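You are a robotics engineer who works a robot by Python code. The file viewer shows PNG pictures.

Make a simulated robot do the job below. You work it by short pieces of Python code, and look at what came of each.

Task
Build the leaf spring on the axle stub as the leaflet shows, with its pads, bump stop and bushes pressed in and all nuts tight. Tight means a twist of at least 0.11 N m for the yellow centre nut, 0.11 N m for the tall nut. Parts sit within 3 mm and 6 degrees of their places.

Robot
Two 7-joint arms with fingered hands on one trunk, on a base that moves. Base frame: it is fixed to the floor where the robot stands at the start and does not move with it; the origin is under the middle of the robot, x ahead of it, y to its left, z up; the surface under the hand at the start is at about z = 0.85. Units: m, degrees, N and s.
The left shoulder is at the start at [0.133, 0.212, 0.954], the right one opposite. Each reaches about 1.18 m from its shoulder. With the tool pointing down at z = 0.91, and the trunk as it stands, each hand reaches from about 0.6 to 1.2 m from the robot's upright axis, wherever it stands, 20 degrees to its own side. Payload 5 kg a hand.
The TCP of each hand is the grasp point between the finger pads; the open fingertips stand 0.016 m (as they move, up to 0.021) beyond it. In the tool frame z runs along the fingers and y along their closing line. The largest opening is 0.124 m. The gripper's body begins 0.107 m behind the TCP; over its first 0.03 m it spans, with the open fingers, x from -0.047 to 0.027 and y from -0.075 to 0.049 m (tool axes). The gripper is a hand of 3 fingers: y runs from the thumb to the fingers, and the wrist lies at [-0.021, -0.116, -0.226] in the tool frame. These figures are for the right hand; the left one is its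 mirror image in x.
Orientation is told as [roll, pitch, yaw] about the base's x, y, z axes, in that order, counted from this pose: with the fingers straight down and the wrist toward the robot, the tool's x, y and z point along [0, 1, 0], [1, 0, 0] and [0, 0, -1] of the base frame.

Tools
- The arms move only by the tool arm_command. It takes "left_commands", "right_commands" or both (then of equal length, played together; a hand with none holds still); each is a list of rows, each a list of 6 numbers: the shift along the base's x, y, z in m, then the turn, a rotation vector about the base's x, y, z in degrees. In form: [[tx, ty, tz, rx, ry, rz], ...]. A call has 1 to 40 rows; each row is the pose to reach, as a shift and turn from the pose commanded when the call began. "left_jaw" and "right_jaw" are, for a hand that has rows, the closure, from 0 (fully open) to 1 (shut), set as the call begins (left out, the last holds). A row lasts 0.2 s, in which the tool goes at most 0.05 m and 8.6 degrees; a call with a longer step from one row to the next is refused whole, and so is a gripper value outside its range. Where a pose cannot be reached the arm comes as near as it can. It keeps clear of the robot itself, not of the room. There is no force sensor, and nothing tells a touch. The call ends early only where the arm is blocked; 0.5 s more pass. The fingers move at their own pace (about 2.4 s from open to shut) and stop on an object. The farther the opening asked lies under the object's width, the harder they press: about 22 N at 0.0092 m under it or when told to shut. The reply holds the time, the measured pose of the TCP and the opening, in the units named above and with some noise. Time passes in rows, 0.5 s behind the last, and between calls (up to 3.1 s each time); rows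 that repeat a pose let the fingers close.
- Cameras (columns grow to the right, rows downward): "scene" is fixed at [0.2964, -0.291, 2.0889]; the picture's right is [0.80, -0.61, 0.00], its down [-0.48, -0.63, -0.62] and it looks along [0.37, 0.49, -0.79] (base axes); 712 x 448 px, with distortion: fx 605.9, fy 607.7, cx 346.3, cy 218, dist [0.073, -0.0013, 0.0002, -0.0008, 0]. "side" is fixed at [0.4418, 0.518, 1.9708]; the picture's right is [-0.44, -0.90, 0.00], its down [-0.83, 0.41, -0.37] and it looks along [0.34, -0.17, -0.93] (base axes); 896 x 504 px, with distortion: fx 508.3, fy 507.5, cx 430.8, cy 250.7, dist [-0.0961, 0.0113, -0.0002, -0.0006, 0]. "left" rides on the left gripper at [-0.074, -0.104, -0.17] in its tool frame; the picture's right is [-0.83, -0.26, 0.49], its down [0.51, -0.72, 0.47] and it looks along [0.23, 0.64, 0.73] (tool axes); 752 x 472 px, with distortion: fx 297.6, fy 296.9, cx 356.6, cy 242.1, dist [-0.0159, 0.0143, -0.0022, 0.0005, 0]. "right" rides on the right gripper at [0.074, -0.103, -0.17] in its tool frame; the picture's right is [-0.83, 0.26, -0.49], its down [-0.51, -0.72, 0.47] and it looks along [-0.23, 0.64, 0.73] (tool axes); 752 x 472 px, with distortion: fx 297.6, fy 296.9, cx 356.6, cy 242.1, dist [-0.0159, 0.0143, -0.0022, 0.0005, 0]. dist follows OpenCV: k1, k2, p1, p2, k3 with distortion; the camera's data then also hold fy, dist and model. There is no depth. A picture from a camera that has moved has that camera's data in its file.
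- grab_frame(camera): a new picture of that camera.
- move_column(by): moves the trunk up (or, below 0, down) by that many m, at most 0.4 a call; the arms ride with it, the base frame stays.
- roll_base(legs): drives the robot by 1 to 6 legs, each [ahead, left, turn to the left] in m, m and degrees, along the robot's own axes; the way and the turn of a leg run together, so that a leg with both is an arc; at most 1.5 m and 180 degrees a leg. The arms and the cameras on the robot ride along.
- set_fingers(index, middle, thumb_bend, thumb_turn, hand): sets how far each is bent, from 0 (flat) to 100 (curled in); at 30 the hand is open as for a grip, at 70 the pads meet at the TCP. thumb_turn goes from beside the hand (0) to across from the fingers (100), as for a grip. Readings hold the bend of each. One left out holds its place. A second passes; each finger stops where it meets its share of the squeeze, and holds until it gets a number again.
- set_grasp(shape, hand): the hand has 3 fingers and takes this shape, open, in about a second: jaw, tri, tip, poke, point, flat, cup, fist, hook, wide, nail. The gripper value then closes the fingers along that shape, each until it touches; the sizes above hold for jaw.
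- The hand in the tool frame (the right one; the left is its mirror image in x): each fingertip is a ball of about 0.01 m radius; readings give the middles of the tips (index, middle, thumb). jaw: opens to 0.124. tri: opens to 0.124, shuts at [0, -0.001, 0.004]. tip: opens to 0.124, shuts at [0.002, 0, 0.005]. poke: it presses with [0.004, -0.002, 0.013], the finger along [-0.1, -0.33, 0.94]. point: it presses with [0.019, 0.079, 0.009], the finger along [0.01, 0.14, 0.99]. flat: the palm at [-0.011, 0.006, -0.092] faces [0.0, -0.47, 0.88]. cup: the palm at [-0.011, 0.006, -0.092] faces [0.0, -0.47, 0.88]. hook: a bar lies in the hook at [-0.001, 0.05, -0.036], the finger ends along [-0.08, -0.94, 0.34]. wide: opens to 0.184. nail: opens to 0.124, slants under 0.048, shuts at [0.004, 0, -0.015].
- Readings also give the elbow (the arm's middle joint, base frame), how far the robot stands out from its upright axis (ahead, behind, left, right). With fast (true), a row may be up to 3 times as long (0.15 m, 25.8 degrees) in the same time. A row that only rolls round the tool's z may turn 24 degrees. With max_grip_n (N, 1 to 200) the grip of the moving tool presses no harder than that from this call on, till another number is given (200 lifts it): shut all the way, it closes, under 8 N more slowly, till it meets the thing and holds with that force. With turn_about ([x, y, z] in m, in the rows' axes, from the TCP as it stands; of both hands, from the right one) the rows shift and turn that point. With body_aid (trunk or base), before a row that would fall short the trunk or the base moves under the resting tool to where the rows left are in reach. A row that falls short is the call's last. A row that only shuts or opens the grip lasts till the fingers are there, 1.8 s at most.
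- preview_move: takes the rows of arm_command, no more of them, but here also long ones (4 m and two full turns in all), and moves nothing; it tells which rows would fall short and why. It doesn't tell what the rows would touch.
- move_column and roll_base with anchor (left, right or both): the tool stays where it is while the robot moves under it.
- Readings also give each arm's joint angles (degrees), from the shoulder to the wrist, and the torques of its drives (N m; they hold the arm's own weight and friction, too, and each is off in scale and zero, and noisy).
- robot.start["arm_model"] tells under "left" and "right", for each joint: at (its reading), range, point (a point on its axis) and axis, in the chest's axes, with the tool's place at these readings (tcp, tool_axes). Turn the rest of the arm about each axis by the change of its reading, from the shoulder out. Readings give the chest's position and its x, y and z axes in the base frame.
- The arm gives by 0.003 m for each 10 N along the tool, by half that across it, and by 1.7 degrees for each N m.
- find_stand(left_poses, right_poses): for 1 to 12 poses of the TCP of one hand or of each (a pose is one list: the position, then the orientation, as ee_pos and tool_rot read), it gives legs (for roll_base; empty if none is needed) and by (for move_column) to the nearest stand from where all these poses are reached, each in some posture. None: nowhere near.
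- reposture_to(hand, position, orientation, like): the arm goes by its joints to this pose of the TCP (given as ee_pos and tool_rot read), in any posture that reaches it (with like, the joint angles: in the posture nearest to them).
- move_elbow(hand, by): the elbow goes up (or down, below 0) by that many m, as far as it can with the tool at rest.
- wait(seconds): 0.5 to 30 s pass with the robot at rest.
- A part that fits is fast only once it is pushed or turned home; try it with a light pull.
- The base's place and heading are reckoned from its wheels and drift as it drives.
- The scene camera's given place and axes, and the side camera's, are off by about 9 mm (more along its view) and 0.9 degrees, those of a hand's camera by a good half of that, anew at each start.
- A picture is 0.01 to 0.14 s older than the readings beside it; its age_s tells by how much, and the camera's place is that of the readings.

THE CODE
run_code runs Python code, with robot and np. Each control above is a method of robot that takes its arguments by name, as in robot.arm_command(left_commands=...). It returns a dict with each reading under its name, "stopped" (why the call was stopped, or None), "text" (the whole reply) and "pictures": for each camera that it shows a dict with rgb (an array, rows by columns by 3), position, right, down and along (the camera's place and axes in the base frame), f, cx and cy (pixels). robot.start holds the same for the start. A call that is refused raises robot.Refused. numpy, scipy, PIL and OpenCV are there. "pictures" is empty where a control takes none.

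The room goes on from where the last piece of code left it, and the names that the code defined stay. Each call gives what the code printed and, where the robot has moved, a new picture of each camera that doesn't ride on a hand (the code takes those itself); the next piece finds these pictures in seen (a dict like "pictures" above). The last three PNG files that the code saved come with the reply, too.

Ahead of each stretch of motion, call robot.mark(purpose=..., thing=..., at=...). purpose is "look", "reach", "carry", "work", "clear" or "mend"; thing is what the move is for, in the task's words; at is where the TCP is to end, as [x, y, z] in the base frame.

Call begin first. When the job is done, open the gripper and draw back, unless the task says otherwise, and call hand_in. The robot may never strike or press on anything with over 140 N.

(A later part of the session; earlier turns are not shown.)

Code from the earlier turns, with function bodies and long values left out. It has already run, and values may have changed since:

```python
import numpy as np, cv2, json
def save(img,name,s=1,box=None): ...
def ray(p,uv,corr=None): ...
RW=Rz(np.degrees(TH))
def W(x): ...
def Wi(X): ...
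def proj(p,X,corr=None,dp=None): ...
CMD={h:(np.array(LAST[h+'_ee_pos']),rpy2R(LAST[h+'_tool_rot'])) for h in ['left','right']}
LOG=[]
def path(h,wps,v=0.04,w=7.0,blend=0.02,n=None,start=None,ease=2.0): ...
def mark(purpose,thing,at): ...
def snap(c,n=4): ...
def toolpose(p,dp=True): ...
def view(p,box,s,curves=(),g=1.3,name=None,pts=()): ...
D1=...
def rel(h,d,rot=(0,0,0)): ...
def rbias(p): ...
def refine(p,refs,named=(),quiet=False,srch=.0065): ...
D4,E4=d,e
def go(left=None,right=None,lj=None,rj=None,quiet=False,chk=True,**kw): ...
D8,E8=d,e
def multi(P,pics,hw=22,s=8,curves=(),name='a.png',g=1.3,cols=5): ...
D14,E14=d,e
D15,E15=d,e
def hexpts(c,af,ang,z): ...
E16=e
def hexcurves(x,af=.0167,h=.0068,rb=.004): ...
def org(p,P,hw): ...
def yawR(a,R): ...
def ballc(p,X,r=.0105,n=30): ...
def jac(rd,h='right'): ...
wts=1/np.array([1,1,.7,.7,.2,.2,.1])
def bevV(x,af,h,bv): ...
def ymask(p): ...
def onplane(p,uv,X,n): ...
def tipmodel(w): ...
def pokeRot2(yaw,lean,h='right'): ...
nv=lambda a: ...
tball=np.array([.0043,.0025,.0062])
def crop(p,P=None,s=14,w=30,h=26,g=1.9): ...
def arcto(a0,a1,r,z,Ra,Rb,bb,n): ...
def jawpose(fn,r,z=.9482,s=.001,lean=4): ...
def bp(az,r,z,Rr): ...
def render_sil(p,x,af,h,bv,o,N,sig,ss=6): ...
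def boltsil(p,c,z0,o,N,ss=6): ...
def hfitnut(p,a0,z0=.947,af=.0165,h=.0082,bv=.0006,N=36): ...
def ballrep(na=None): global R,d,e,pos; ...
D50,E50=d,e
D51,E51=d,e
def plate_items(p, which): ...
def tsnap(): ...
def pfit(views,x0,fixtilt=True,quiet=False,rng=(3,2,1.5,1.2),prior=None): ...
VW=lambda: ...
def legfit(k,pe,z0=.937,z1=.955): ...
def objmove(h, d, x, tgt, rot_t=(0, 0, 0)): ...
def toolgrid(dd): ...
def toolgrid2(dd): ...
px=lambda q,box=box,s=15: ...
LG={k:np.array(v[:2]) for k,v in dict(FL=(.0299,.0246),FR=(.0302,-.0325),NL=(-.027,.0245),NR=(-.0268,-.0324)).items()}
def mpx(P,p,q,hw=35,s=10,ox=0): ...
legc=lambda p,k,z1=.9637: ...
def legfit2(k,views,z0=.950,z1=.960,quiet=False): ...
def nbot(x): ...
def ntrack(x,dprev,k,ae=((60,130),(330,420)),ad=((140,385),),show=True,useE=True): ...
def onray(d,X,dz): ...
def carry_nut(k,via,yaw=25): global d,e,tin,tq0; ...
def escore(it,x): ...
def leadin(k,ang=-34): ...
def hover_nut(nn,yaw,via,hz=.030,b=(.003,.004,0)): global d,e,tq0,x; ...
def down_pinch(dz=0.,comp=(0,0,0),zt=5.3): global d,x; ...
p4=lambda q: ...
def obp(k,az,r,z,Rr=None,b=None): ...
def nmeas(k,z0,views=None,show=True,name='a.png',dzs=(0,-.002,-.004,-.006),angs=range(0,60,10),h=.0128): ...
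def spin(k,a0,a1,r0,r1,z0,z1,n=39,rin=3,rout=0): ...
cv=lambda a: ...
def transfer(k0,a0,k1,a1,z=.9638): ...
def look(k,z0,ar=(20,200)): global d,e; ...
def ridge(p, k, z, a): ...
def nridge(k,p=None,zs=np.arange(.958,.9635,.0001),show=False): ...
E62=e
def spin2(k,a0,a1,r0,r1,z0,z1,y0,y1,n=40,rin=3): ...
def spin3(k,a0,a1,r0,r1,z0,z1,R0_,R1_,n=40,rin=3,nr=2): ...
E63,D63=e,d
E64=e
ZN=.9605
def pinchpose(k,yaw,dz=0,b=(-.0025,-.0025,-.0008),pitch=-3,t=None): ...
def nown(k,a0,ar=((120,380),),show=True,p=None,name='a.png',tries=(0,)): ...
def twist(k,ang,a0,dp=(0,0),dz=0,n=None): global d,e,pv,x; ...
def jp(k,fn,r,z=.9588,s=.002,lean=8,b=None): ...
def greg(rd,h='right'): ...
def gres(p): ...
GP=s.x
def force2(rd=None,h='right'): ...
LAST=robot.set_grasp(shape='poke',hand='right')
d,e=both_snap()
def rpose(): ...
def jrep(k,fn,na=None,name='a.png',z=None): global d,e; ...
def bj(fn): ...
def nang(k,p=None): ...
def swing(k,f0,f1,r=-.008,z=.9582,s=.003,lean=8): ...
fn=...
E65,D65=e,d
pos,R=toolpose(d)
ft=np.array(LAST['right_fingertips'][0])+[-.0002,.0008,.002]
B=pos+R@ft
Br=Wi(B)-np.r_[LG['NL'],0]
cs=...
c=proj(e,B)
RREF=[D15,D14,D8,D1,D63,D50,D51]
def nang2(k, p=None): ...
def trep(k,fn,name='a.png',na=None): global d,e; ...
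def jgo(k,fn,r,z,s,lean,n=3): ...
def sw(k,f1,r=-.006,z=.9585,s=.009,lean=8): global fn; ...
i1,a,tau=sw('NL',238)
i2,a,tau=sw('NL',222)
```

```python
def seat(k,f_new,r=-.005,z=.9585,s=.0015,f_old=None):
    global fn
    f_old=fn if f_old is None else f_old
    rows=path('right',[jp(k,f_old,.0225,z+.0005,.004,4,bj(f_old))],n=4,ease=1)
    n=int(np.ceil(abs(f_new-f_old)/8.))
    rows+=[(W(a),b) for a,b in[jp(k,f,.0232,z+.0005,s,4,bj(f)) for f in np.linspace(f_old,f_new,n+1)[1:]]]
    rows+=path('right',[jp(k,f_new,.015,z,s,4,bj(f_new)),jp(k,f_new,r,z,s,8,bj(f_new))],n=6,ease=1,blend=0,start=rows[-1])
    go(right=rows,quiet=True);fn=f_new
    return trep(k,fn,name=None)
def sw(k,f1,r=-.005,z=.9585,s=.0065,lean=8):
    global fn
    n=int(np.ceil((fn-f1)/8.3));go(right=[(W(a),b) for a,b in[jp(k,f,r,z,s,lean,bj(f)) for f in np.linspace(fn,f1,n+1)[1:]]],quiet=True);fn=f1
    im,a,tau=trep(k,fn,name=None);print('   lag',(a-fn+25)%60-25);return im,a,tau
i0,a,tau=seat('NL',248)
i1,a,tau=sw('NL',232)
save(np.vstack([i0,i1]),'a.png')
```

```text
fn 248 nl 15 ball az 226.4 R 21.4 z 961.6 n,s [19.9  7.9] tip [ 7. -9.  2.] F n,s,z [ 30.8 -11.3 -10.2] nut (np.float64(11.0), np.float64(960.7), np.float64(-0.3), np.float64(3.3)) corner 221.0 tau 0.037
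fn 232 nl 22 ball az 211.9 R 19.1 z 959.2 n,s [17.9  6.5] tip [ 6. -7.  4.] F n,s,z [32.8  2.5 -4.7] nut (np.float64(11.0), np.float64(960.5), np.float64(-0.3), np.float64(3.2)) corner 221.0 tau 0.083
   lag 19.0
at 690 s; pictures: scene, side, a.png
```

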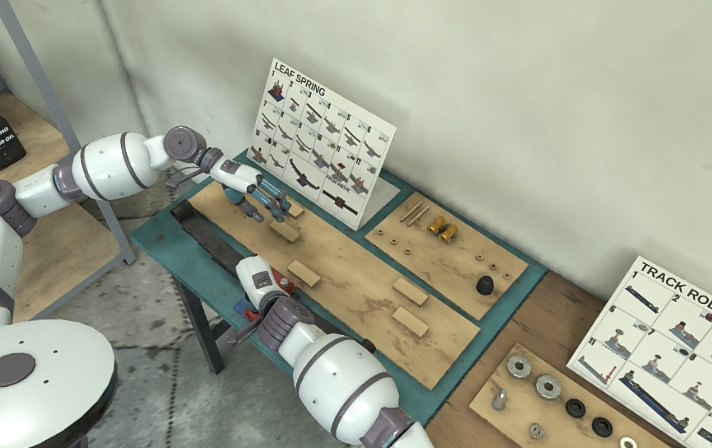

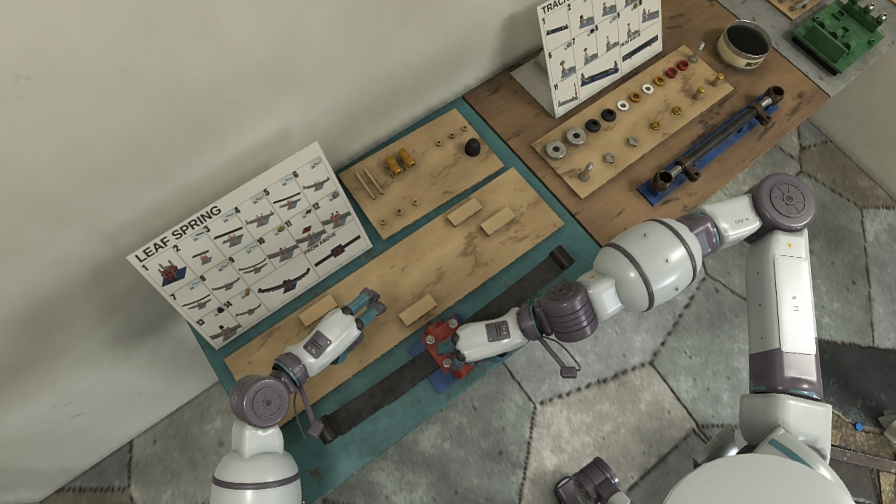

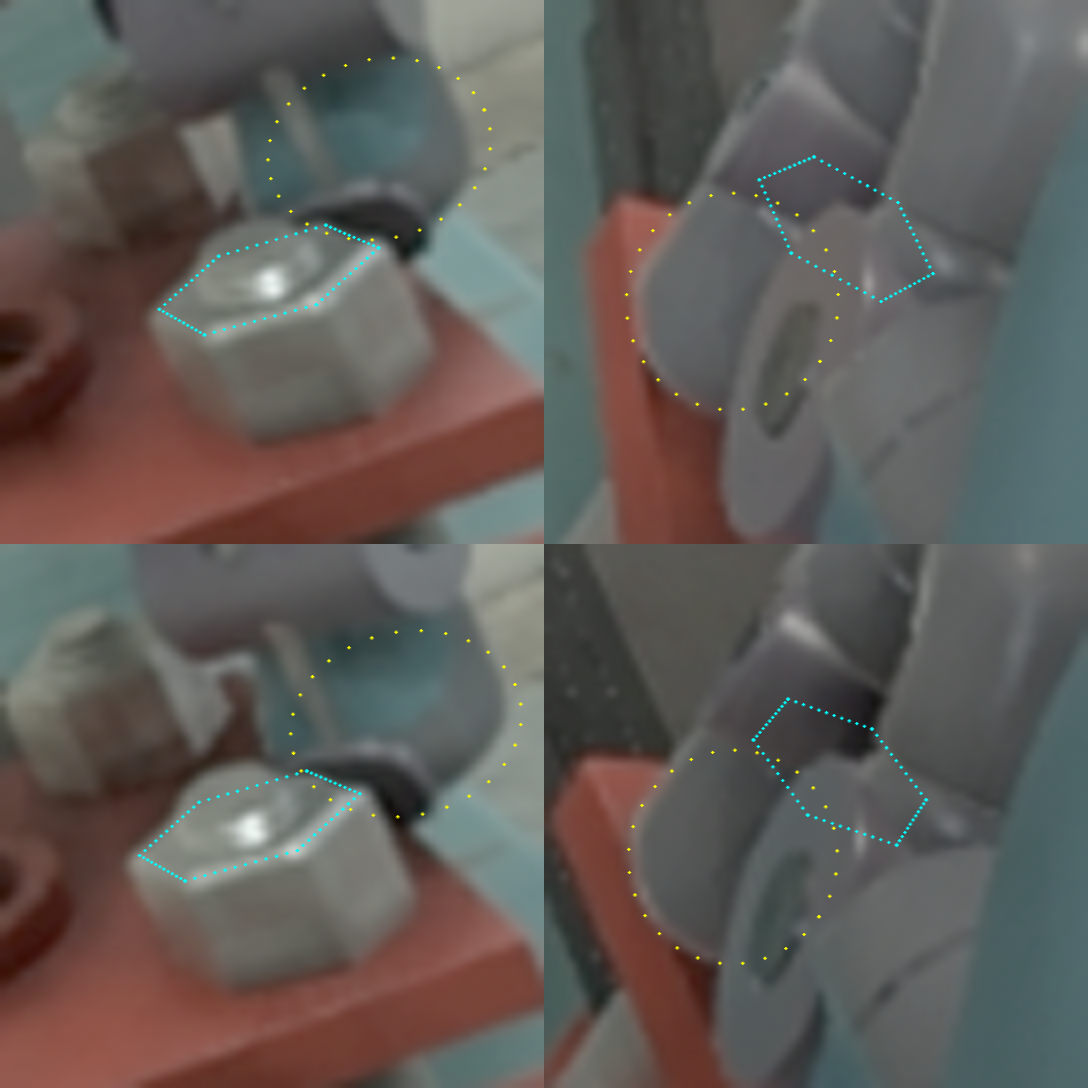

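```python
fn=239;jgo('NL',fn,-.006,.958,.012,8,n=3)
i0,a,tau=trep('NL',fn)
```

```text
fn 239 nl 19 ball az 202.2 R 20.5 z 960.8 n,s [16.4 12.2] tip [ 6. -6.  4.] F n,s,z [37.3  1.9 -7. ] nut (np.float64(10.0), np.float64(960.5), np.float64(-0.6), np.float64(3.1)) corner 220.0 tau 0.132
at 691 s; pictures: scene, side, a.png
```

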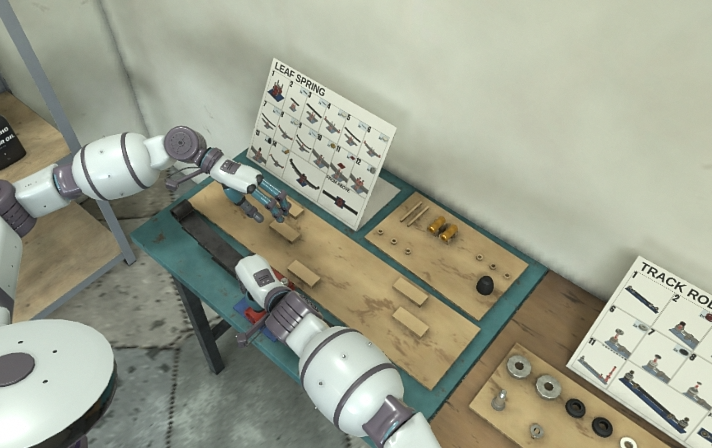

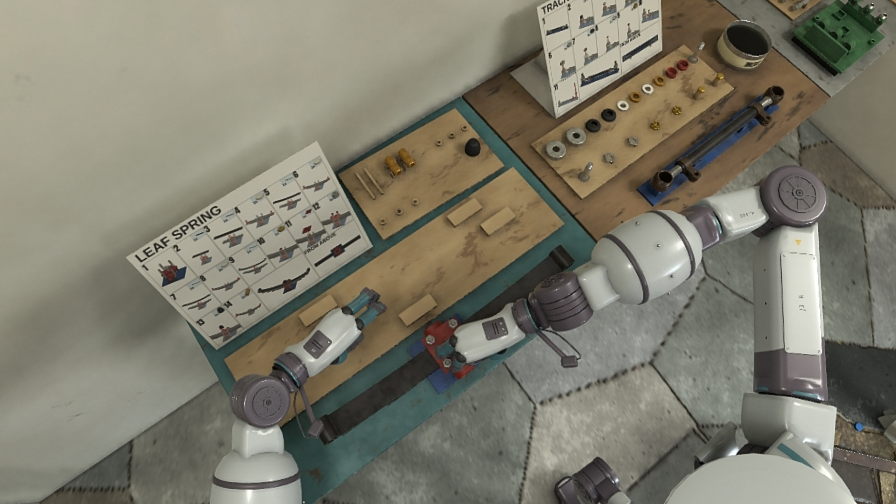

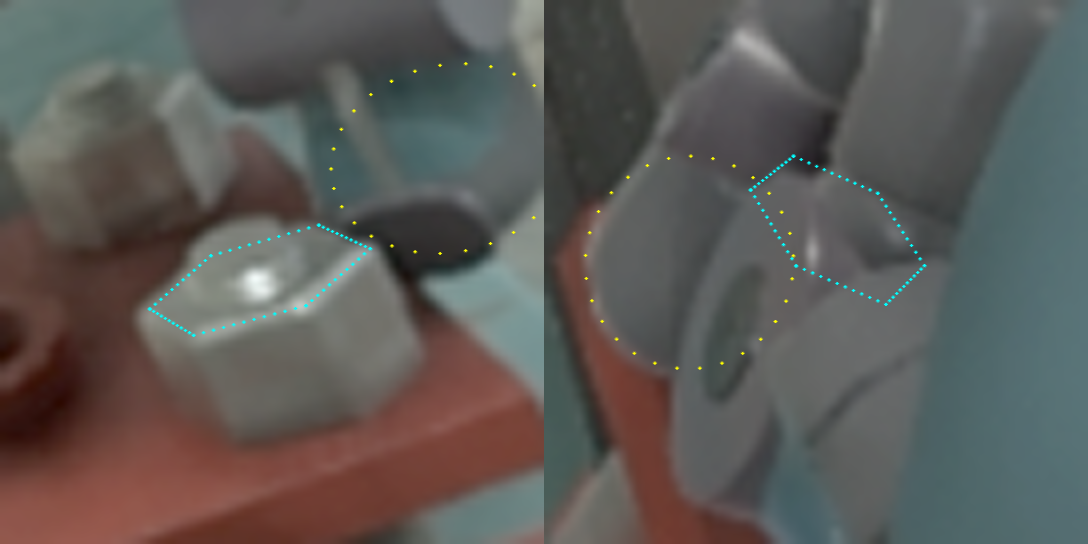

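```python
SIG=1.48*np.median(np.abs(gres(GP)/wts),0);print(np.round(SIG,3))
def force3(rd,P):
    dt=(np.array(rd['right_joint torques'])-GP[28:35])/(1+GP[21:28])-greg(rd)@GP[:21]
    J=jac(rd);off=np.array(P)-Wi(np.array(rd['right_ee_pos']))
    Jp=J[:,:3]+np.cross(J[:,3:],off)
    F=np.linalg.lstsq(Jp/SIG[:,None],dt/SIG,rcond=None)[0];r=(Jp@F-dt)/SIG
    A=np.c_[Jp,J[:,5]]/SIG[:,None];G=np.linalg.lstsq(A,dt/SIG,rcond=None)[0]
    return F,np.round(r,1),G[3],np.sqrt(np.diag(np.linalg.inv(A.T@A)))
for (c,r),f,cn in zip(LOG[-8:],(291,266.5,266.5,238,222,248,232,239),(262,265,265,232,218,218,218,218)):
    P=np.r_[LG['NL'],.958]+.00947*nv(cn);F,res,tz,sd=force3(r,P);rc=.00947*nv(cn)
    print(r['clock'],f,'F n,s,z',np.round([-F@nv(f),F@nv(f-90),F[2]],1),'tau',round(-(rc[0]*F[1]-rc[1]*F[0]),3),res,round(tz,2),np.round(sd,2))
g=robot.grab_frame(camera='right');print([k for k in g])
```

```text
[0.927 0.562 0.63  0.536 0.15  0.133 0.063]
680.8 291 F n,s,z [28.5 -0.8 -4.5] tau 0.124 [-1.   2.4 -1.5  1.1  0.9  1.3  0.3] 0.16 [0.6  0.65 0.71 0.12]
681.9 266.5 F n,s,z [35.8 10.2 -1.4] tau 0.106 [-0.6  1.5 -2.1  0.   0.9  1.1  0.9] 0.25 [0.47 0.83 0.8  0.13]
683.0 266.5 F n,s,z [35.4 11.3 -3.1] tau 0.116 [-0.5  1.1 -1.6 -0.1  0.7  0.8  0.8] 0.19 [0.48 0.85 0.81 0.13]
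684.6 238 F n,s,z [37.1  4.9  2.3] tau 0.083 [ 0.4  0.5 -1.3  1.  -0.5  1.2 -2.2] -0.34 [0.87 1.39 0.89 0.13]
685.4 222 F n,s,z [37.4  7.8  1.4] tau 0.098 [-0.9  0.2 -0.3  1.  -1.1  0.9 -2.1] -0.27 [0.85 1.23 0.95 0.11]
688.7 248 F n,s,z [ 30.  -10.2 -10.7] tau 0.058 [-0.9  1.2 -0.5  1.7 -0.9  0.9 -0.3] -0.04 [0.64 1.11 0.93 0.15]
689.8 232 F n,s,z [32.2  2.5 -5.4] tau 0.097 [ 0.   0.4 -0.7  0.1 -0.4  0.4  0.1] -0.0 [0.82 1.31 0.9  0.12]
690.9 239 F n,s,z [36.3  2.  -8. ] tau 0.141 [-0.6  1.1 -1.5  0.9 -0.1  1.7 -2.3] -0.37 [0.85 1.37 0.89 0.13]
['stopped', 'text', 'taken', 'pictures']
at 691 s; pictures: none, as the robot has not moved
```

```python
def hexnear(c,a,P):
    V=hexpts(c,.0164,a,0)[:,:2];best=None
    for i in range(6):
        A_,B_=V[i],V[(i+1)%6];t=np.clip((P[:2]-A_)@(B_-A_)/((B_-A_)@(B_-A_)),0,1);Q=A_+t*(B_-A_);dd=np.linalg.norm(P[:2]-Q)
        if best is None or dd<best[0]: best=(dd,Q,t)
    return best
def rrep(k,name='a.png',na=None):
    global d,e,ST
    e=snap('left',8); refine(e,[E16,E15,E14,E8,E4],named=[],quiet=True);d=snap('right',8);refine(d,RREF,quiet=True)
    pos,R=toolpose(d);ft=np.array(LAST['right_fingertips'][0])+[-.0002,.0008,.002];B=pos+R@ft;Bk=Wi(B);Br=Bk-np.r_[LG[k],0]
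    m=nang2(k);a=m[0]-2 if na is None else na;azb=np.degrees(np.arctan2(Br[1],Br[0]))%360
    dd,Q,t=hexnear(LG[k],a,Bk);F=force3(LAST,np.r_[Q,Bk[2]])[0];rc=Q-LG[k];tau=-(rc[0]*F[1]-rc[1]*F[0]);Ft=F@nv(azb-90)
    nrm=np.degrees(np.arctan2(*(Q-Bk[:2])[::-1]));fr=(np.degrees(np.arctan2(F[1],F[0]))-nrm+180)%360-180
    print('t',LAST['clock'],'nl',d.get('nl'),'ball az %.1f R %.1f z %.1f'%(azb,np.hypot(*Br[:2])*1000,Br[2]*1000),'tip',np.round(ft*1000),'F r,t,z',np.round([-F@nv(azb),Ft,F[2]],1),'nut',[float(q) for q in m],'gap %.1f t %.2f fric %.0f tau %.3f (round %.3f)'%(dd*1000,t,fr,tau,Ft*.0088))
    ST=dict(az=azb,a=a,tau=tau,Ft=Ft,F=F,R=np.hypot(*Br[:2]),z=Br[2],B=Bk)
    cv=lambda p:[ballc(p,B,.0088),hexcurves(np.r_[LG[k]+[m[2]/1000*(p is e),0],m[1]/1000,m[0],0,0],.0158,.013,.0045)[0]]
    return multi(np.r_[LG[k],.958]+.006*nv(azb),[e,d],hw=36,s=7,g=1.7,curves=cv,name=name)
RO=pokeRot2(68,2);BO=np.array([-.0038,-.0032,-.001]);tb=tball.copy();ZB=.9575
mark('work','tall nut',obp('NL',130,.017,ZB)[0])
rows=path('right',[obp('NL',204,.0225,.959,pokeRot2(68,4))],n=4,ease=1)
rows+=[(W(a),b) for a,b in[obp('NL',195,.0235,.958),obp('NL',186,.022,ZB),obp('NL',183,.018,ZB),obp('NL',181,.0145,ZB),obp('NL',180,.0115,ZB)]]
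go(right=rows,quiet=True);th=180
i0=rrep('NL',None)
def adv(k,dth,r=.0115,z=None,step=10):
    global th
    n=int(np.ceil(abs(dth)/step));go(right=[(W(a),b) for a,b in[obp(k,t,r,z or ZB) for t in np.linspace(th,th-dth,n+1)[1:]]],quiet=True);th-=dth
    print('cmd az',th,end=' ');return rrep(k,None)
i1=adv('NL',30);save(np.vstack([i0,i1]),'a.png')
```

```text
t 693.2 nl 31 ball az 116.0 R 16.1 z 959.9 tip [ 4. 13.  9.] F r,t,z [16.8 -9.3 -4.7] nut [26.0, 960.7, -0.0, 0.2] gap 6.6 t 1.00 fric -32 tau -0.082 (round -0.082)
cmd az 150 t 694.3 nl 33 ball az 116.0 R 16.3 z 958.5 tip [4. 6. 8.] F r,t,z [ 18.4 -11.4   0.6] nut [54.0, 961.3, -1.2, 0.2] gap 8.0 t 0.62 fric -28 tau -0.105 (round -0.101)
at 694 s; pictures: scene, side, a.png
```

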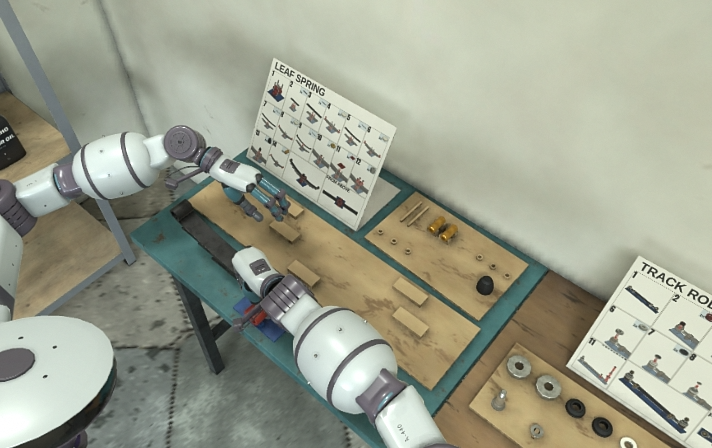

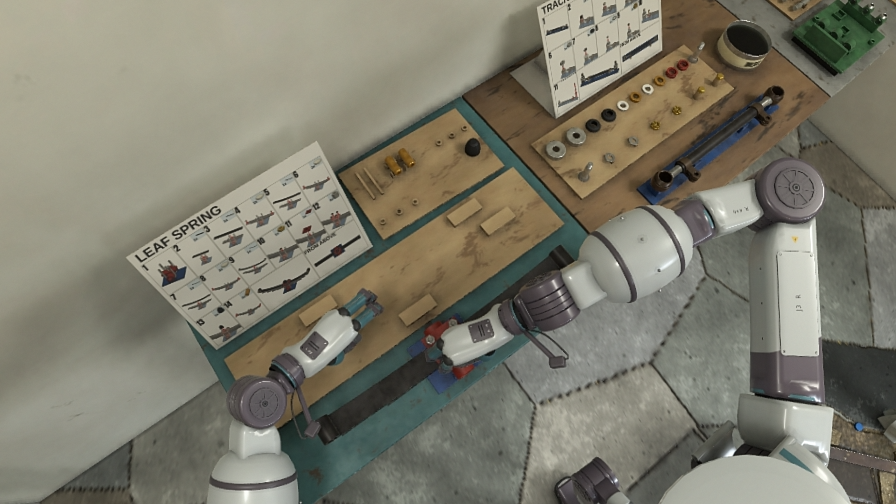

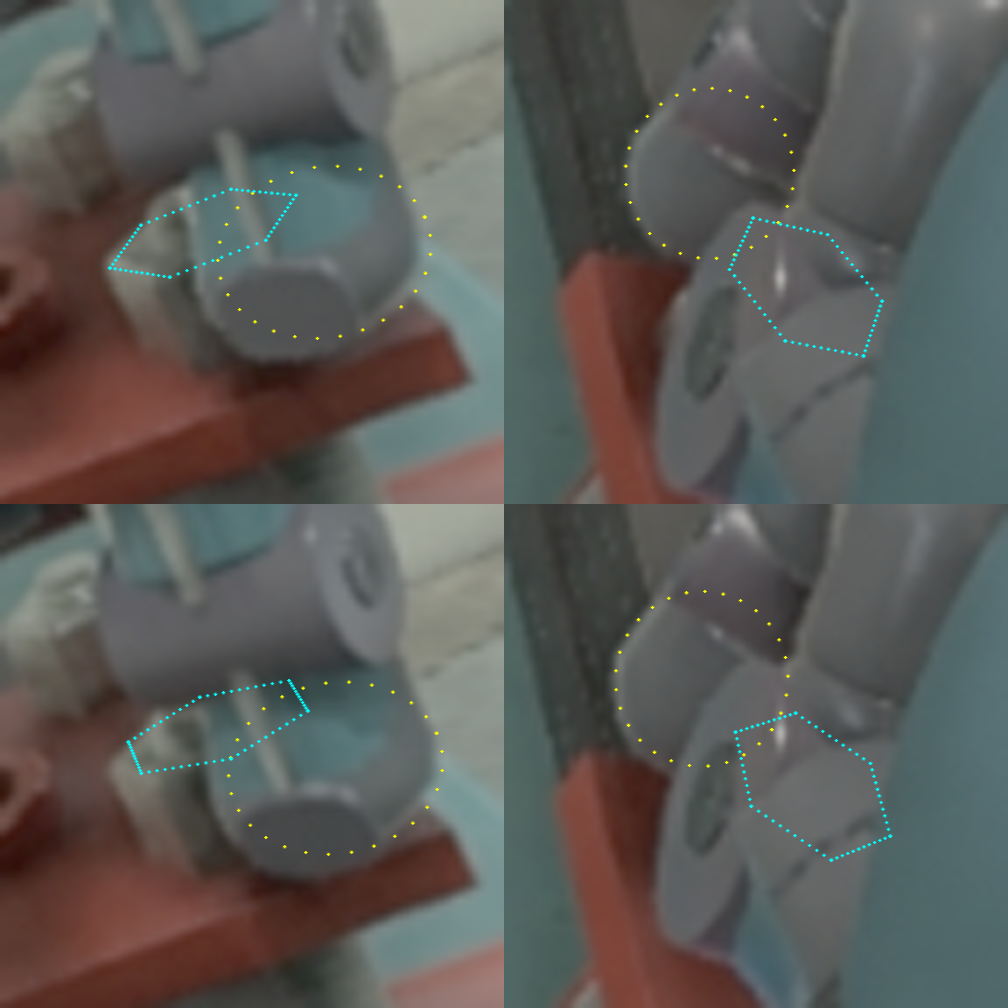

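```python
def adv2(k,dth,y1,r=.0115,z=None,step=12,lean=2):
    global th,RO,YW
    n=max(int(np.ceil(abs(dth)/step)),int(np.ceil(abs(y1-YW)/8.)));rows=[]
    for t,y in zip(np.linspace(th,th-dth,n+1)[1:],np.linspace(YW,y1,n+1)[1:]):
        Rr=pokeRot2(y,lean);rows.append((W(obp(k,t,r,z or ZB,Rr)[0]),Rr))
    go(right=rows,quiet=True);th-=dth;YW=y1;RO=Rr
    print('cmd az',th,'yaw',YW,end=' ');return rrep(k,None)
YW=68
i0=adv2('NL',75,38,r=.011);save(i0,'a.png')
```

```text
cmd az 75 yaw 38 t 696.2 nl 36 ball az 106.4 R 15.5 z 957.7 tip [ 5. -3.  4.] F r,t,z [21.1 -1.3 -1. ] nut [50.0, 960.9, -1.2, -0.0] gap 7.3 t 0.46 fric -5 tau -0.006 (round -0.011)
at 696 s; pictures: scene, side, a.png
```

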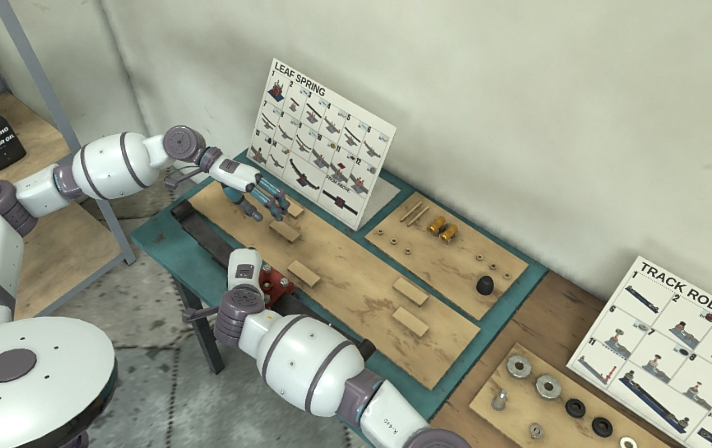

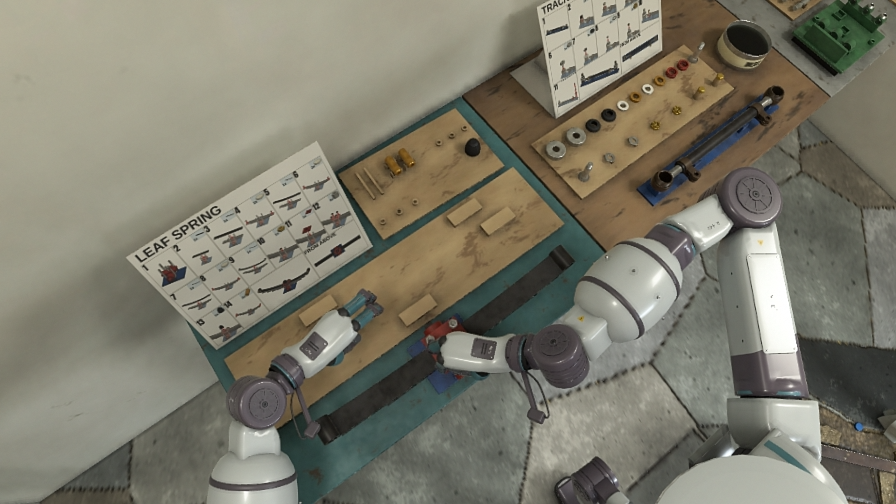

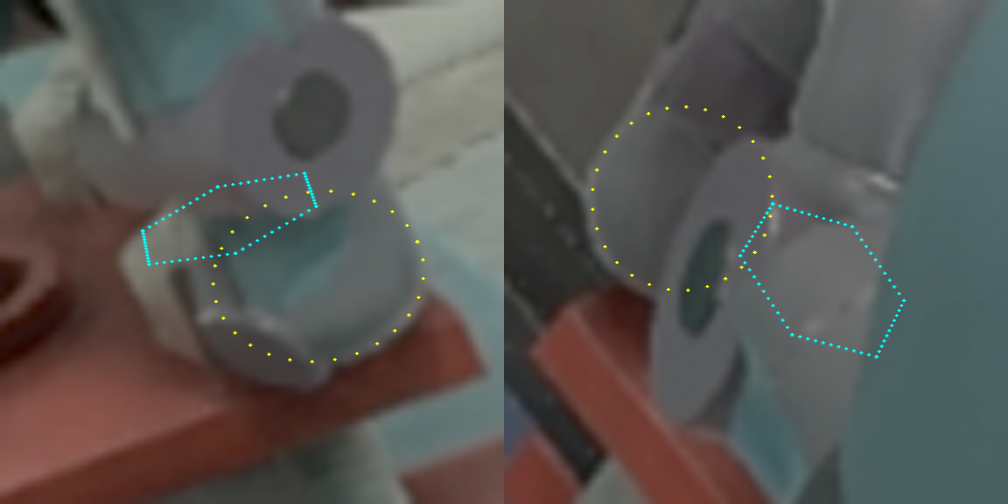

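```python
def push(k,dt,dr=0,dz=0,dyaw=0,n=3):
    global YW,RO
    az=ST['az'];p,Rr=rel('right',dt*nv(az-90)-dr*nv(az)+[0,0,dz])
    if dyaw:
        piv=p+RW.T@Rr@tball;Rr=yawR(dyaw,Rr);p=piv-RW.T@Rr@tball;YW+=dyaw;RO=Rr
    go(right=path('right',[(p,Rr)],n=max(n,int(np.ceil(abs(dyaw)/7))),ease=1),quiet=True);return rrep(k,None)
i0=push('NL',7)
i1=push('NL',6,1)
save(np.vstack([i0,i1]),'a.png')
```

```text
t 697.3 nl 40 ball az 99.1 R 16.5 z 957.9 tip [ 5. -3.  4.] F r,t,z [17.6  8.9 -0.1] nut [26.0, 960.5, -1.2, -0.1] gap 7.7 t 0.95 fric 42 tau 0.045 (round 0.078)
t 698.3 nl 42 ball az 35.9 R 13.1 z 956.7 tip [ 5. -3.  4.] F r,t,z [-0.   2.6 -1.4] nut [8.0, 960.5, -0.3, 2.3] gap 3.6 t 0.00 fric 90 tau 0.025 (round 0.023)
at 698 s; pictures: scene, side, a.png
```

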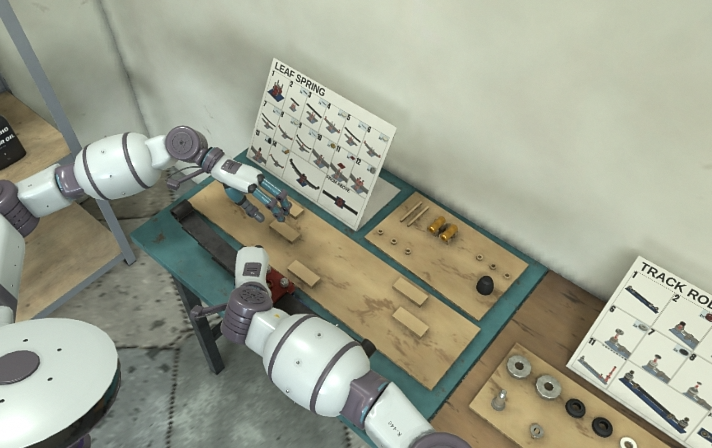

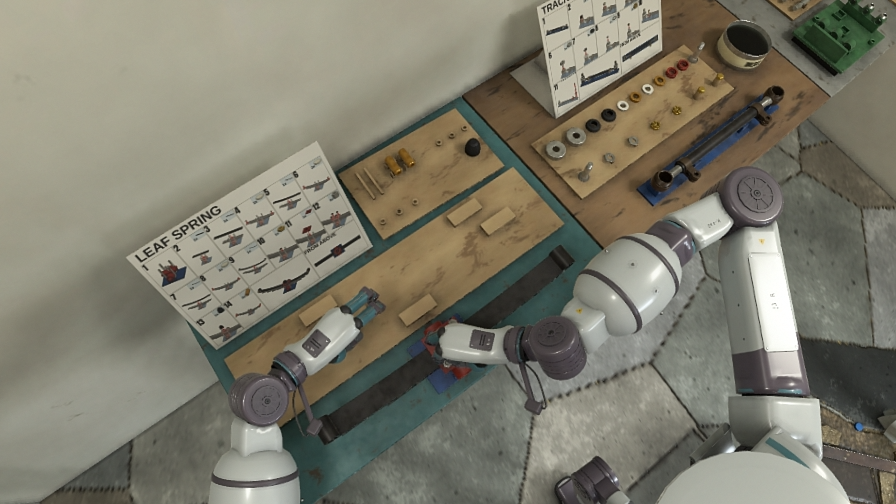

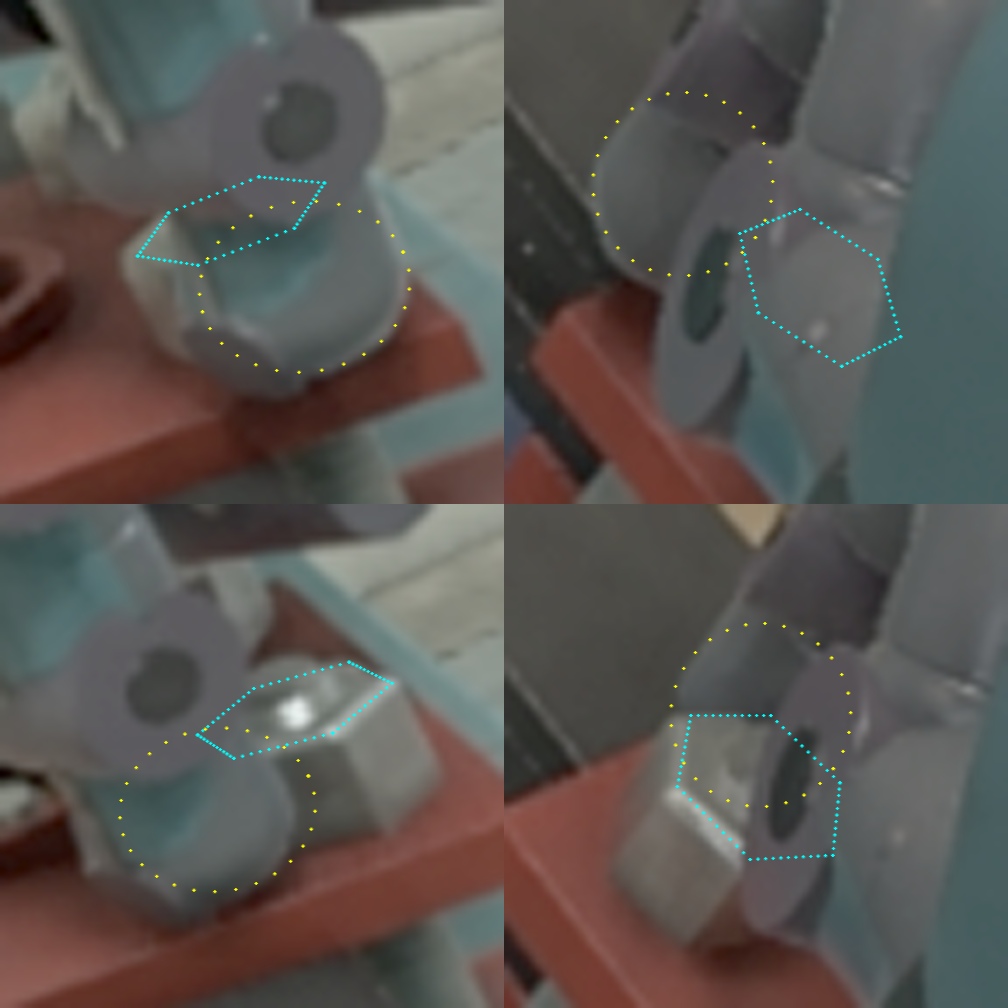

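```python
def spot(p,k):
    G=cv2.GaussianBlur(p['rgb'].astype(np.float32).min(2),(0,0),.7);c=proj(p,W(np.r_[LG[k]+[-.0005,.0042],.9632]));x0,y0=np.round(c).astype(int)
    S=G[y0-2:y0+3,x0-2:x0+3];j,i=np.unravel_index(S.argmax(),S.shape);x0+=i-2;y0+=j-2
    S=cv2.resize(G[y0-4:y0+5,x0-4:x0+5],None,fx=16,fy=16,interpolation=cv2.INTER_CUBIC);m=S[32:-32,32:-32];w_=np.clip(m-(m.max()*.75+m.min()*.25),0,None);yy,xx=np.mgrid[:m.shape[0],:m.shape[1]]
    q=np.array([(w_*xx).sum(),(w_*yy).sum()])/w_.sum();q=(q+32+.5)/16-.5+[x0-4,y0-4]
    o,v=ray(p,q);o=Wi(o);v=RW.T@v;t=(LG[k][1]+.0042-o[1])/v[1];return (o+t*v-np.r_[LG[k],0])*1000
from scipy.optimize import minimize
def nfine(k,p):
    m=nang2(k,p);c0=LG[k].copy()
    def f(y):
        LG[k]=c0+[y[2]/1000,0];r=-ridge(p,k,y[1]/1000,y[0]*10);LG[k]=c0;return r
    s=minimize(f,[m[0]/10,m[1],m[2]],method='Nelder-Mead',options=dict(initial_simplex=np.array([m[0]/10,m[1],m[2]])+np.vstack([np.zeros(3),.2*np.eye(3)]),xatol=.01,fatol=1e-4))
    sp=spot(p,k);return round(s.x[0]*10%60,1),round(s.x[1],2),round(s.x[2],2),round(-s.fun,1),np.round(sp[[0,2]],2).tolist(),round(s.x[1]-sp[2],2)
E66=snap('left',24);refine(E66,[E16,E15,E14,E8,E4],named=[])
for k in('NL','FL','FR','NR'):
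    for nm in('E60','E62','E63','E64','E65','E66'):
        if (k!='NL' and nm=='E60') or (k=='NR' and nm=='E62'): continue
        print(k,nm,*nfine(k,globals()[nm]))
```

```text
left refined n 51 / 52 dp [-0.  2.  0.] [0.02 0.12 0.  ] med res 0.08
NL E60 48.8 960.29 0.29 2.9 [0.08, 961.84] -1.55
NL E62 49.8 960.78 0.34 2.7 [-0.06, 962.25] -1.47
NL E63 48.5 960.75 0.94 2.5 [0.16, 962.31] -1.56
NL E64 52.8 960.76 0.42 2.5 [-0.36, 962.12] -1.36
NL E65 3.0 961.14 0.97 2.5 [-0.19, 962.28] -1.14
NL E66 9.6 960.56 -0.45 2.4 [-0.1, 961.88] -1.32
FL E62 5.5 960.79 -0.26 2.2 [-0.89, 962.08] -1.28
FL E63 5.5 960.76 0.01 2.0 [-0.65, 962.11] -1.35
FL E64 4.1 960.84 -0.73 1.9 [-1.28, 962.08] -1.24
FL E65 3.7 961.06 -0.54 2.1 [-1.02, 962.49] -1.43
FL E66 8.9 960.9 0.3 1.6 [-0.95, 962.17] -1.27
FR E62 9.7 960.79 -0.11 1.8 [-0.84, 962.43] -1.64
FR E63 7.6 960.79 0.22 1.2 [-0.7, 962.24] -1.45
FR E64 7.8 960.76 -0.7 1.1 [-1.09, 962.13] -1.37
FR E65 22.2 961.15 1.44 0.7 [-0.8, 961.95] -0.8
FR E66 6.5 961.0 0.19 0.6 [-0.88, 962.33] -1.33
NR E63 48.9 960.63 0.67 2.4 [0.09, 962.1] -1.47
NR E64 26.6 960.64 -0.85 2.8 [-0.35, 962.18] -1.54
NR E65 31.4 964.07 -3.36 0.0 [-2.79, 966.63] -2.56
NR E66 26.5 960.57 -1.66 0.4 [0.14, 967.86] -7.28
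at 698 s; pictures: none, as the robot has not moved
```

```python
def ftip(): return np.array(LAST['right_fingertips'][0])+[-.0002,.0008,.002]
tb=np.array([.0046,-.0022,.006]);BO=np.array([-.0032,-.0032,-.001])
rows=[]
for az,r,y in zip(np.linspace(45,187,8),[.021,.025,.025,.025,.025,.025,.024,.022],np.linspace(43,78,8)):
    Rr=pokeRot2(y,3);rows.append((W(obp('NL',az,r,ZB+.0005,Rr)[0]),Rr))
RO=Rr;YW=78;rows.append((W(obp('NL',187,.0205,ZB)[0]),RO))
go(right=rows,quiet=True);i0=rrep('NL',None);print(rbias(d)[0]);save(i0,'a.png')
```

```text
t 700.7 nl 16 ball az 188.4 R 21.3 z 956.5 tip [6. 0. 6.] F r,t,z [ 1.8  1.3 -1.2] nut [8.0, 960.9, -0.6, 3.1] gap 13.1 t 0.59 fric 40 tau 0.010 (round 0.012)
[-0.0033 -0.0062 -0.0034]
at 701 s; pictures: scene, side, a.png
```

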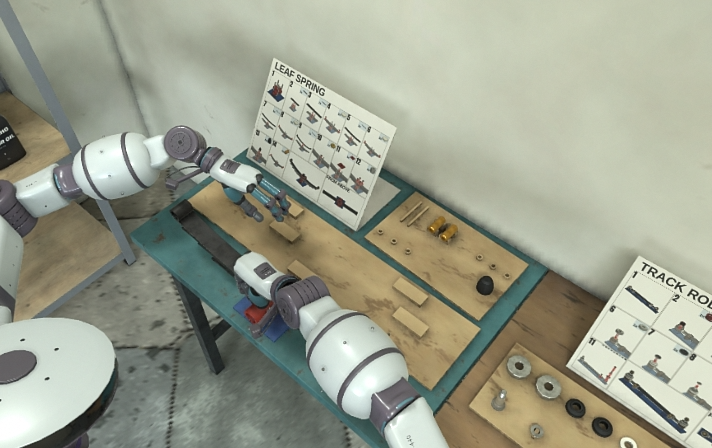

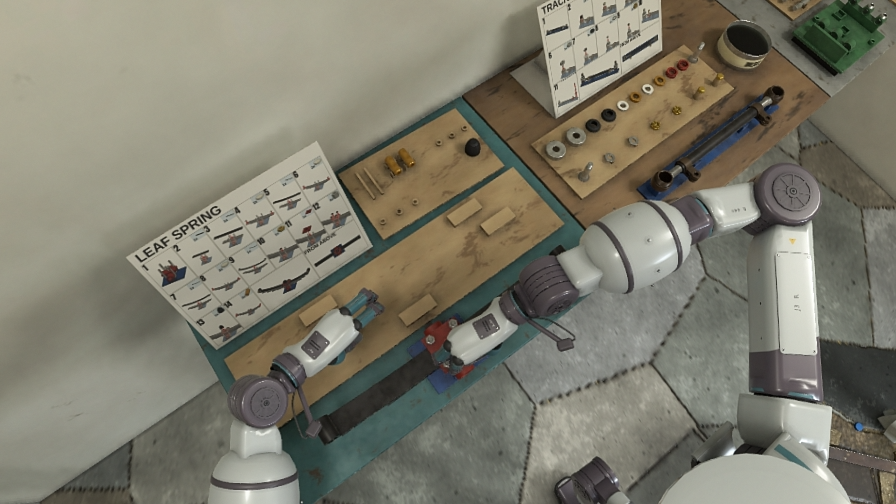

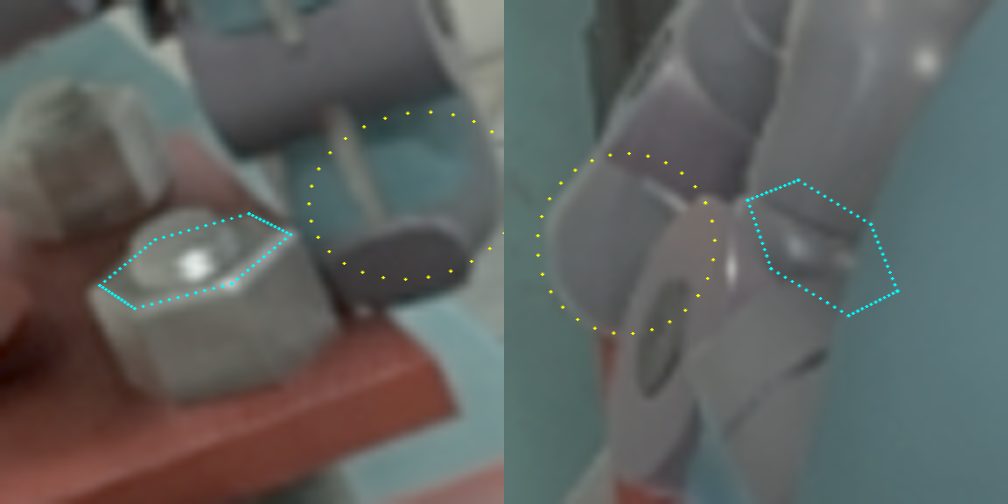

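```python
ST['az']=187
i0=push('NL',1,12.5,0.5,n=4)
ST['az']=187
i1=push('NL',4,0)
save(np.vstack([i0,i1]),'a.png')
```

```text
t 702.0 nl 26 ball az 190.1 R 19.6 z 957.3 tip [ 5. -4.  4.] F r,t,z [22.4 -9.   6. ] nut [8.0, 960.7, -0.3, 2.9] gap 11.4 t 0.65 fric -18 tau -0.093 (round -0.079)
t 703.1 nl 20 ball az 188.4 R 19.3 z 957.4 tip [ 5. -4.  4.] F r,t,z [22.5  2.4  4.8] nut [9.0, 960.7, -0.3, 3.0] gap 11.1 t 0.55 fric 8 tau 0.014 (round 0.022)
at 703 s; pictures: scene, side, a.png
```

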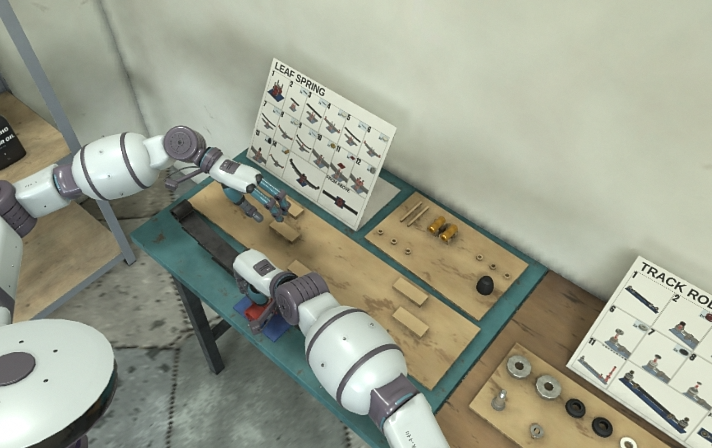

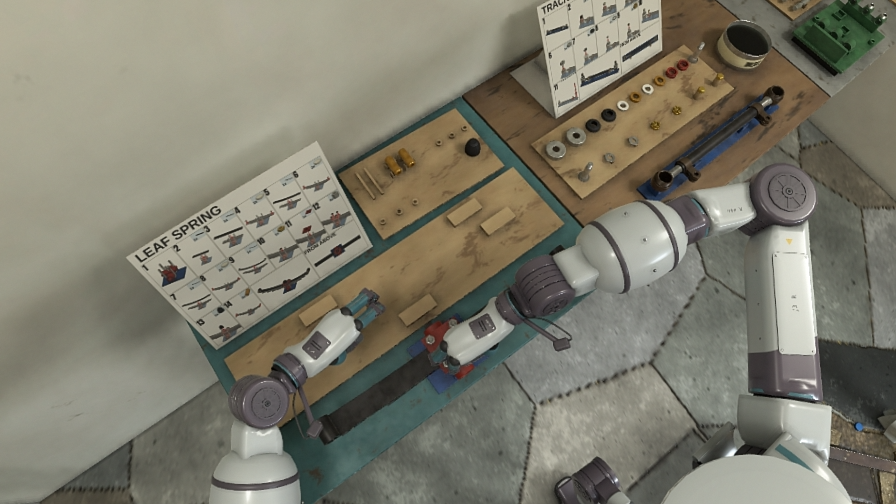

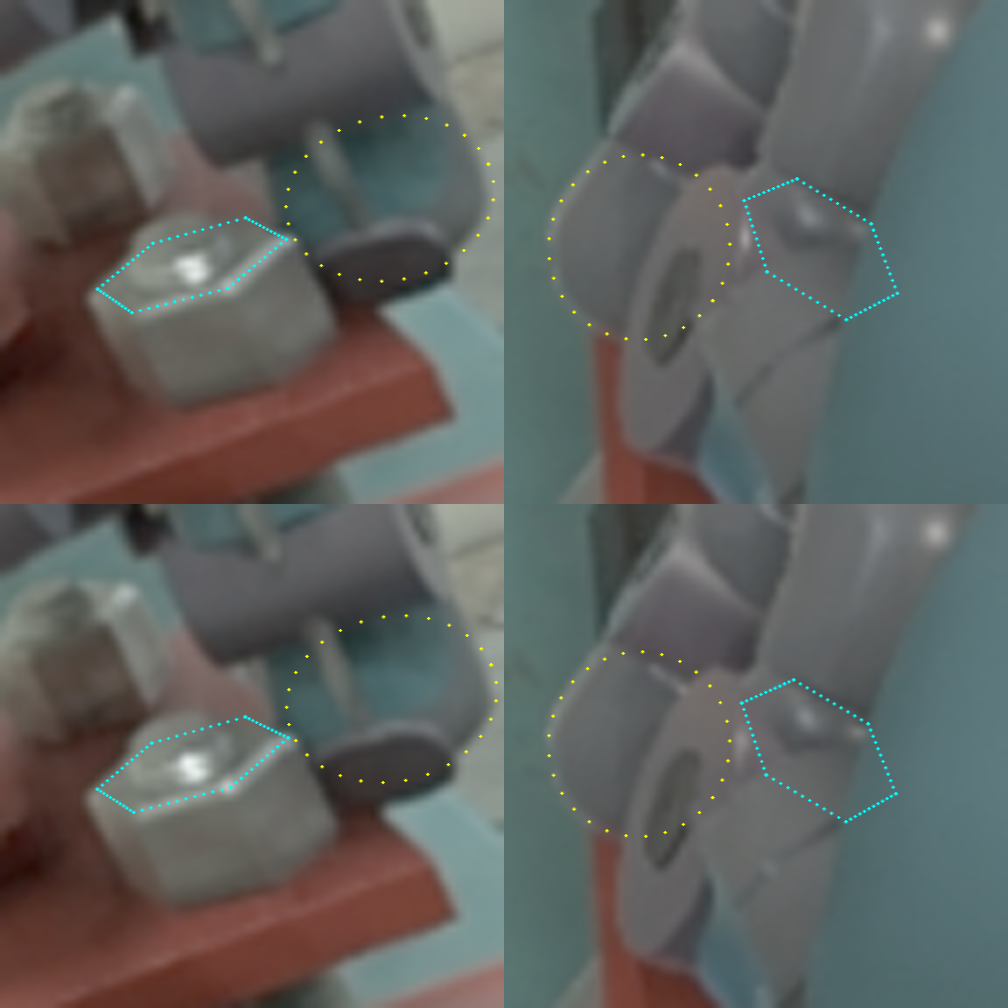

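```python
ims=[]
for dt,dr in((3.2,1),(2,1),(2,1)):
    a_prev=ST['a'];ims.append(push('NL',dt,dr,n=2))
    if ST['Ft']<4 or abs((ST['a']-a_prev+30)%60-30)>12: break
save(np.vstack(ims),'a.png')
```

```text
t 704.0 nl 23 ball az 108.0 R 15.7 z 959.0 tip [4. 7. 8.] F r,t,z [ 2.2 -1.3  0.5] nut [51.0, 961.3, -0.3, 0.3] gap 7.5 t 0.47 fric -33 tau -0.011 (round -0.012)
at 704 s; pictures: scene, side, a.png
```

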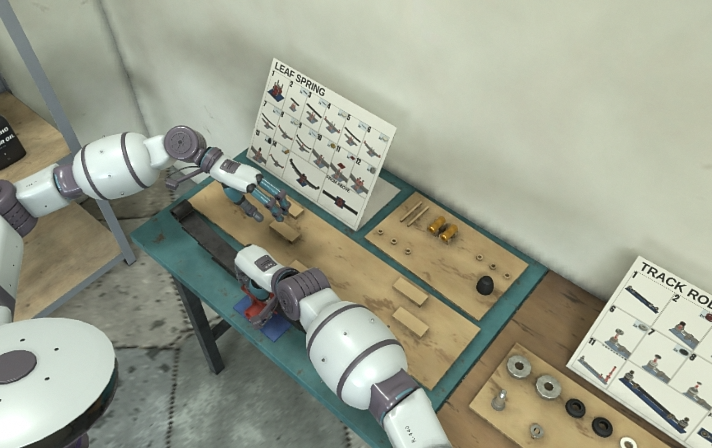

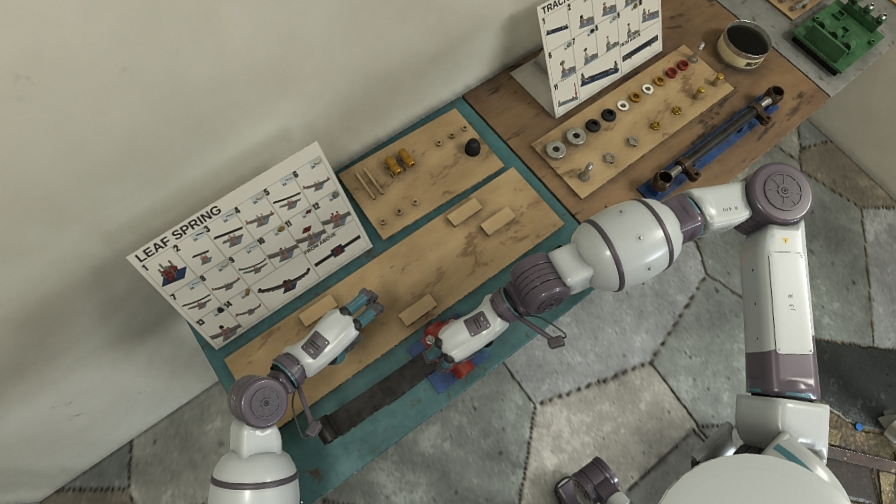

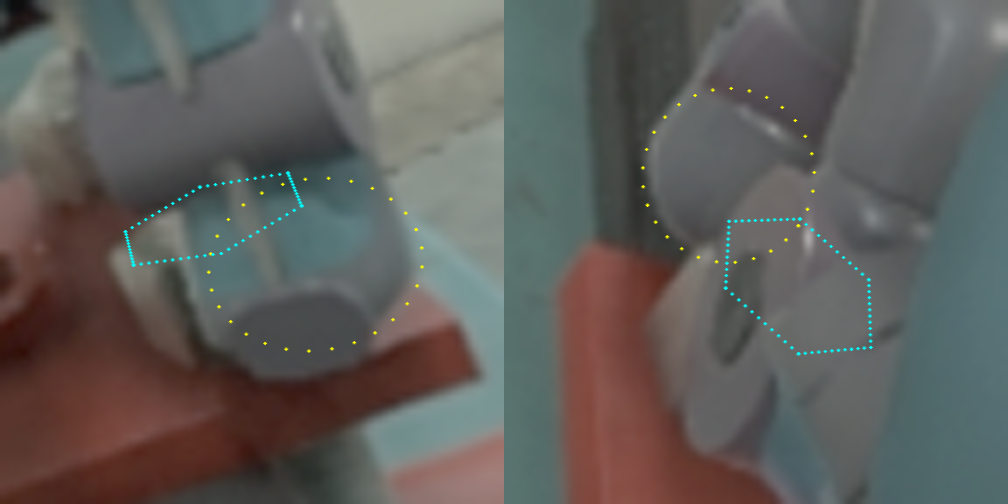

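```python
mark('look','tall nut',Wi(CMD['right'][0])+[0,.003,.024])
go(right=path('right',[rel('right',6*nv(110)+[0,0,3]),rel('right',6*nv(140)+[0,0,24])],n=5,ease=1,blend=.004),quiet=False);print(force2(),ftip())
E67=snap('left',24);refine(E67,[E16,E15,E14,E8,E4],named=[]);e=E67
for k in('NL','FL','FR','NR'): print(k,*nfine(k,E67))
multi(np.r_[LG['NL'],.956],[E64,E66,E67],hw=22,s=12,g=1.5,name='a.png');
```

```text
right t 705.4 at [-33.7  33.  989.2] err [-2.4 -4.   0.3] [ 0.18  0.06 -0.08] w 0.0001 bend [71.0, 93.0, 100.0, 100.0] elb [-0.17 -0.58  1.19]
   right joints allow a turn about the tool's z of [0.0, -180.0]
[-0.4 -0.1 -0. ] [0.0049 0.0025 0.006 ]
left refined n 15 / 16 dp [-0.8  2.3 -1.5] [0.13 0.05 0.  ] med res 0.16
NL 21.7 960.87 0.71 2.9 [-0.19, 962.42] -1.55
FL 3.1 960.86 -0.47 1.8 [-0.89, 962.02] -1.16
FR 6.2 960.77 0.51 0.6 [-0.75, 962.02] -1.26
NR 24.2 961.66 -0.86 1.6 [-0.11, 966.8] -5.14
at 705 s; pictures: scene, side, a.png
```

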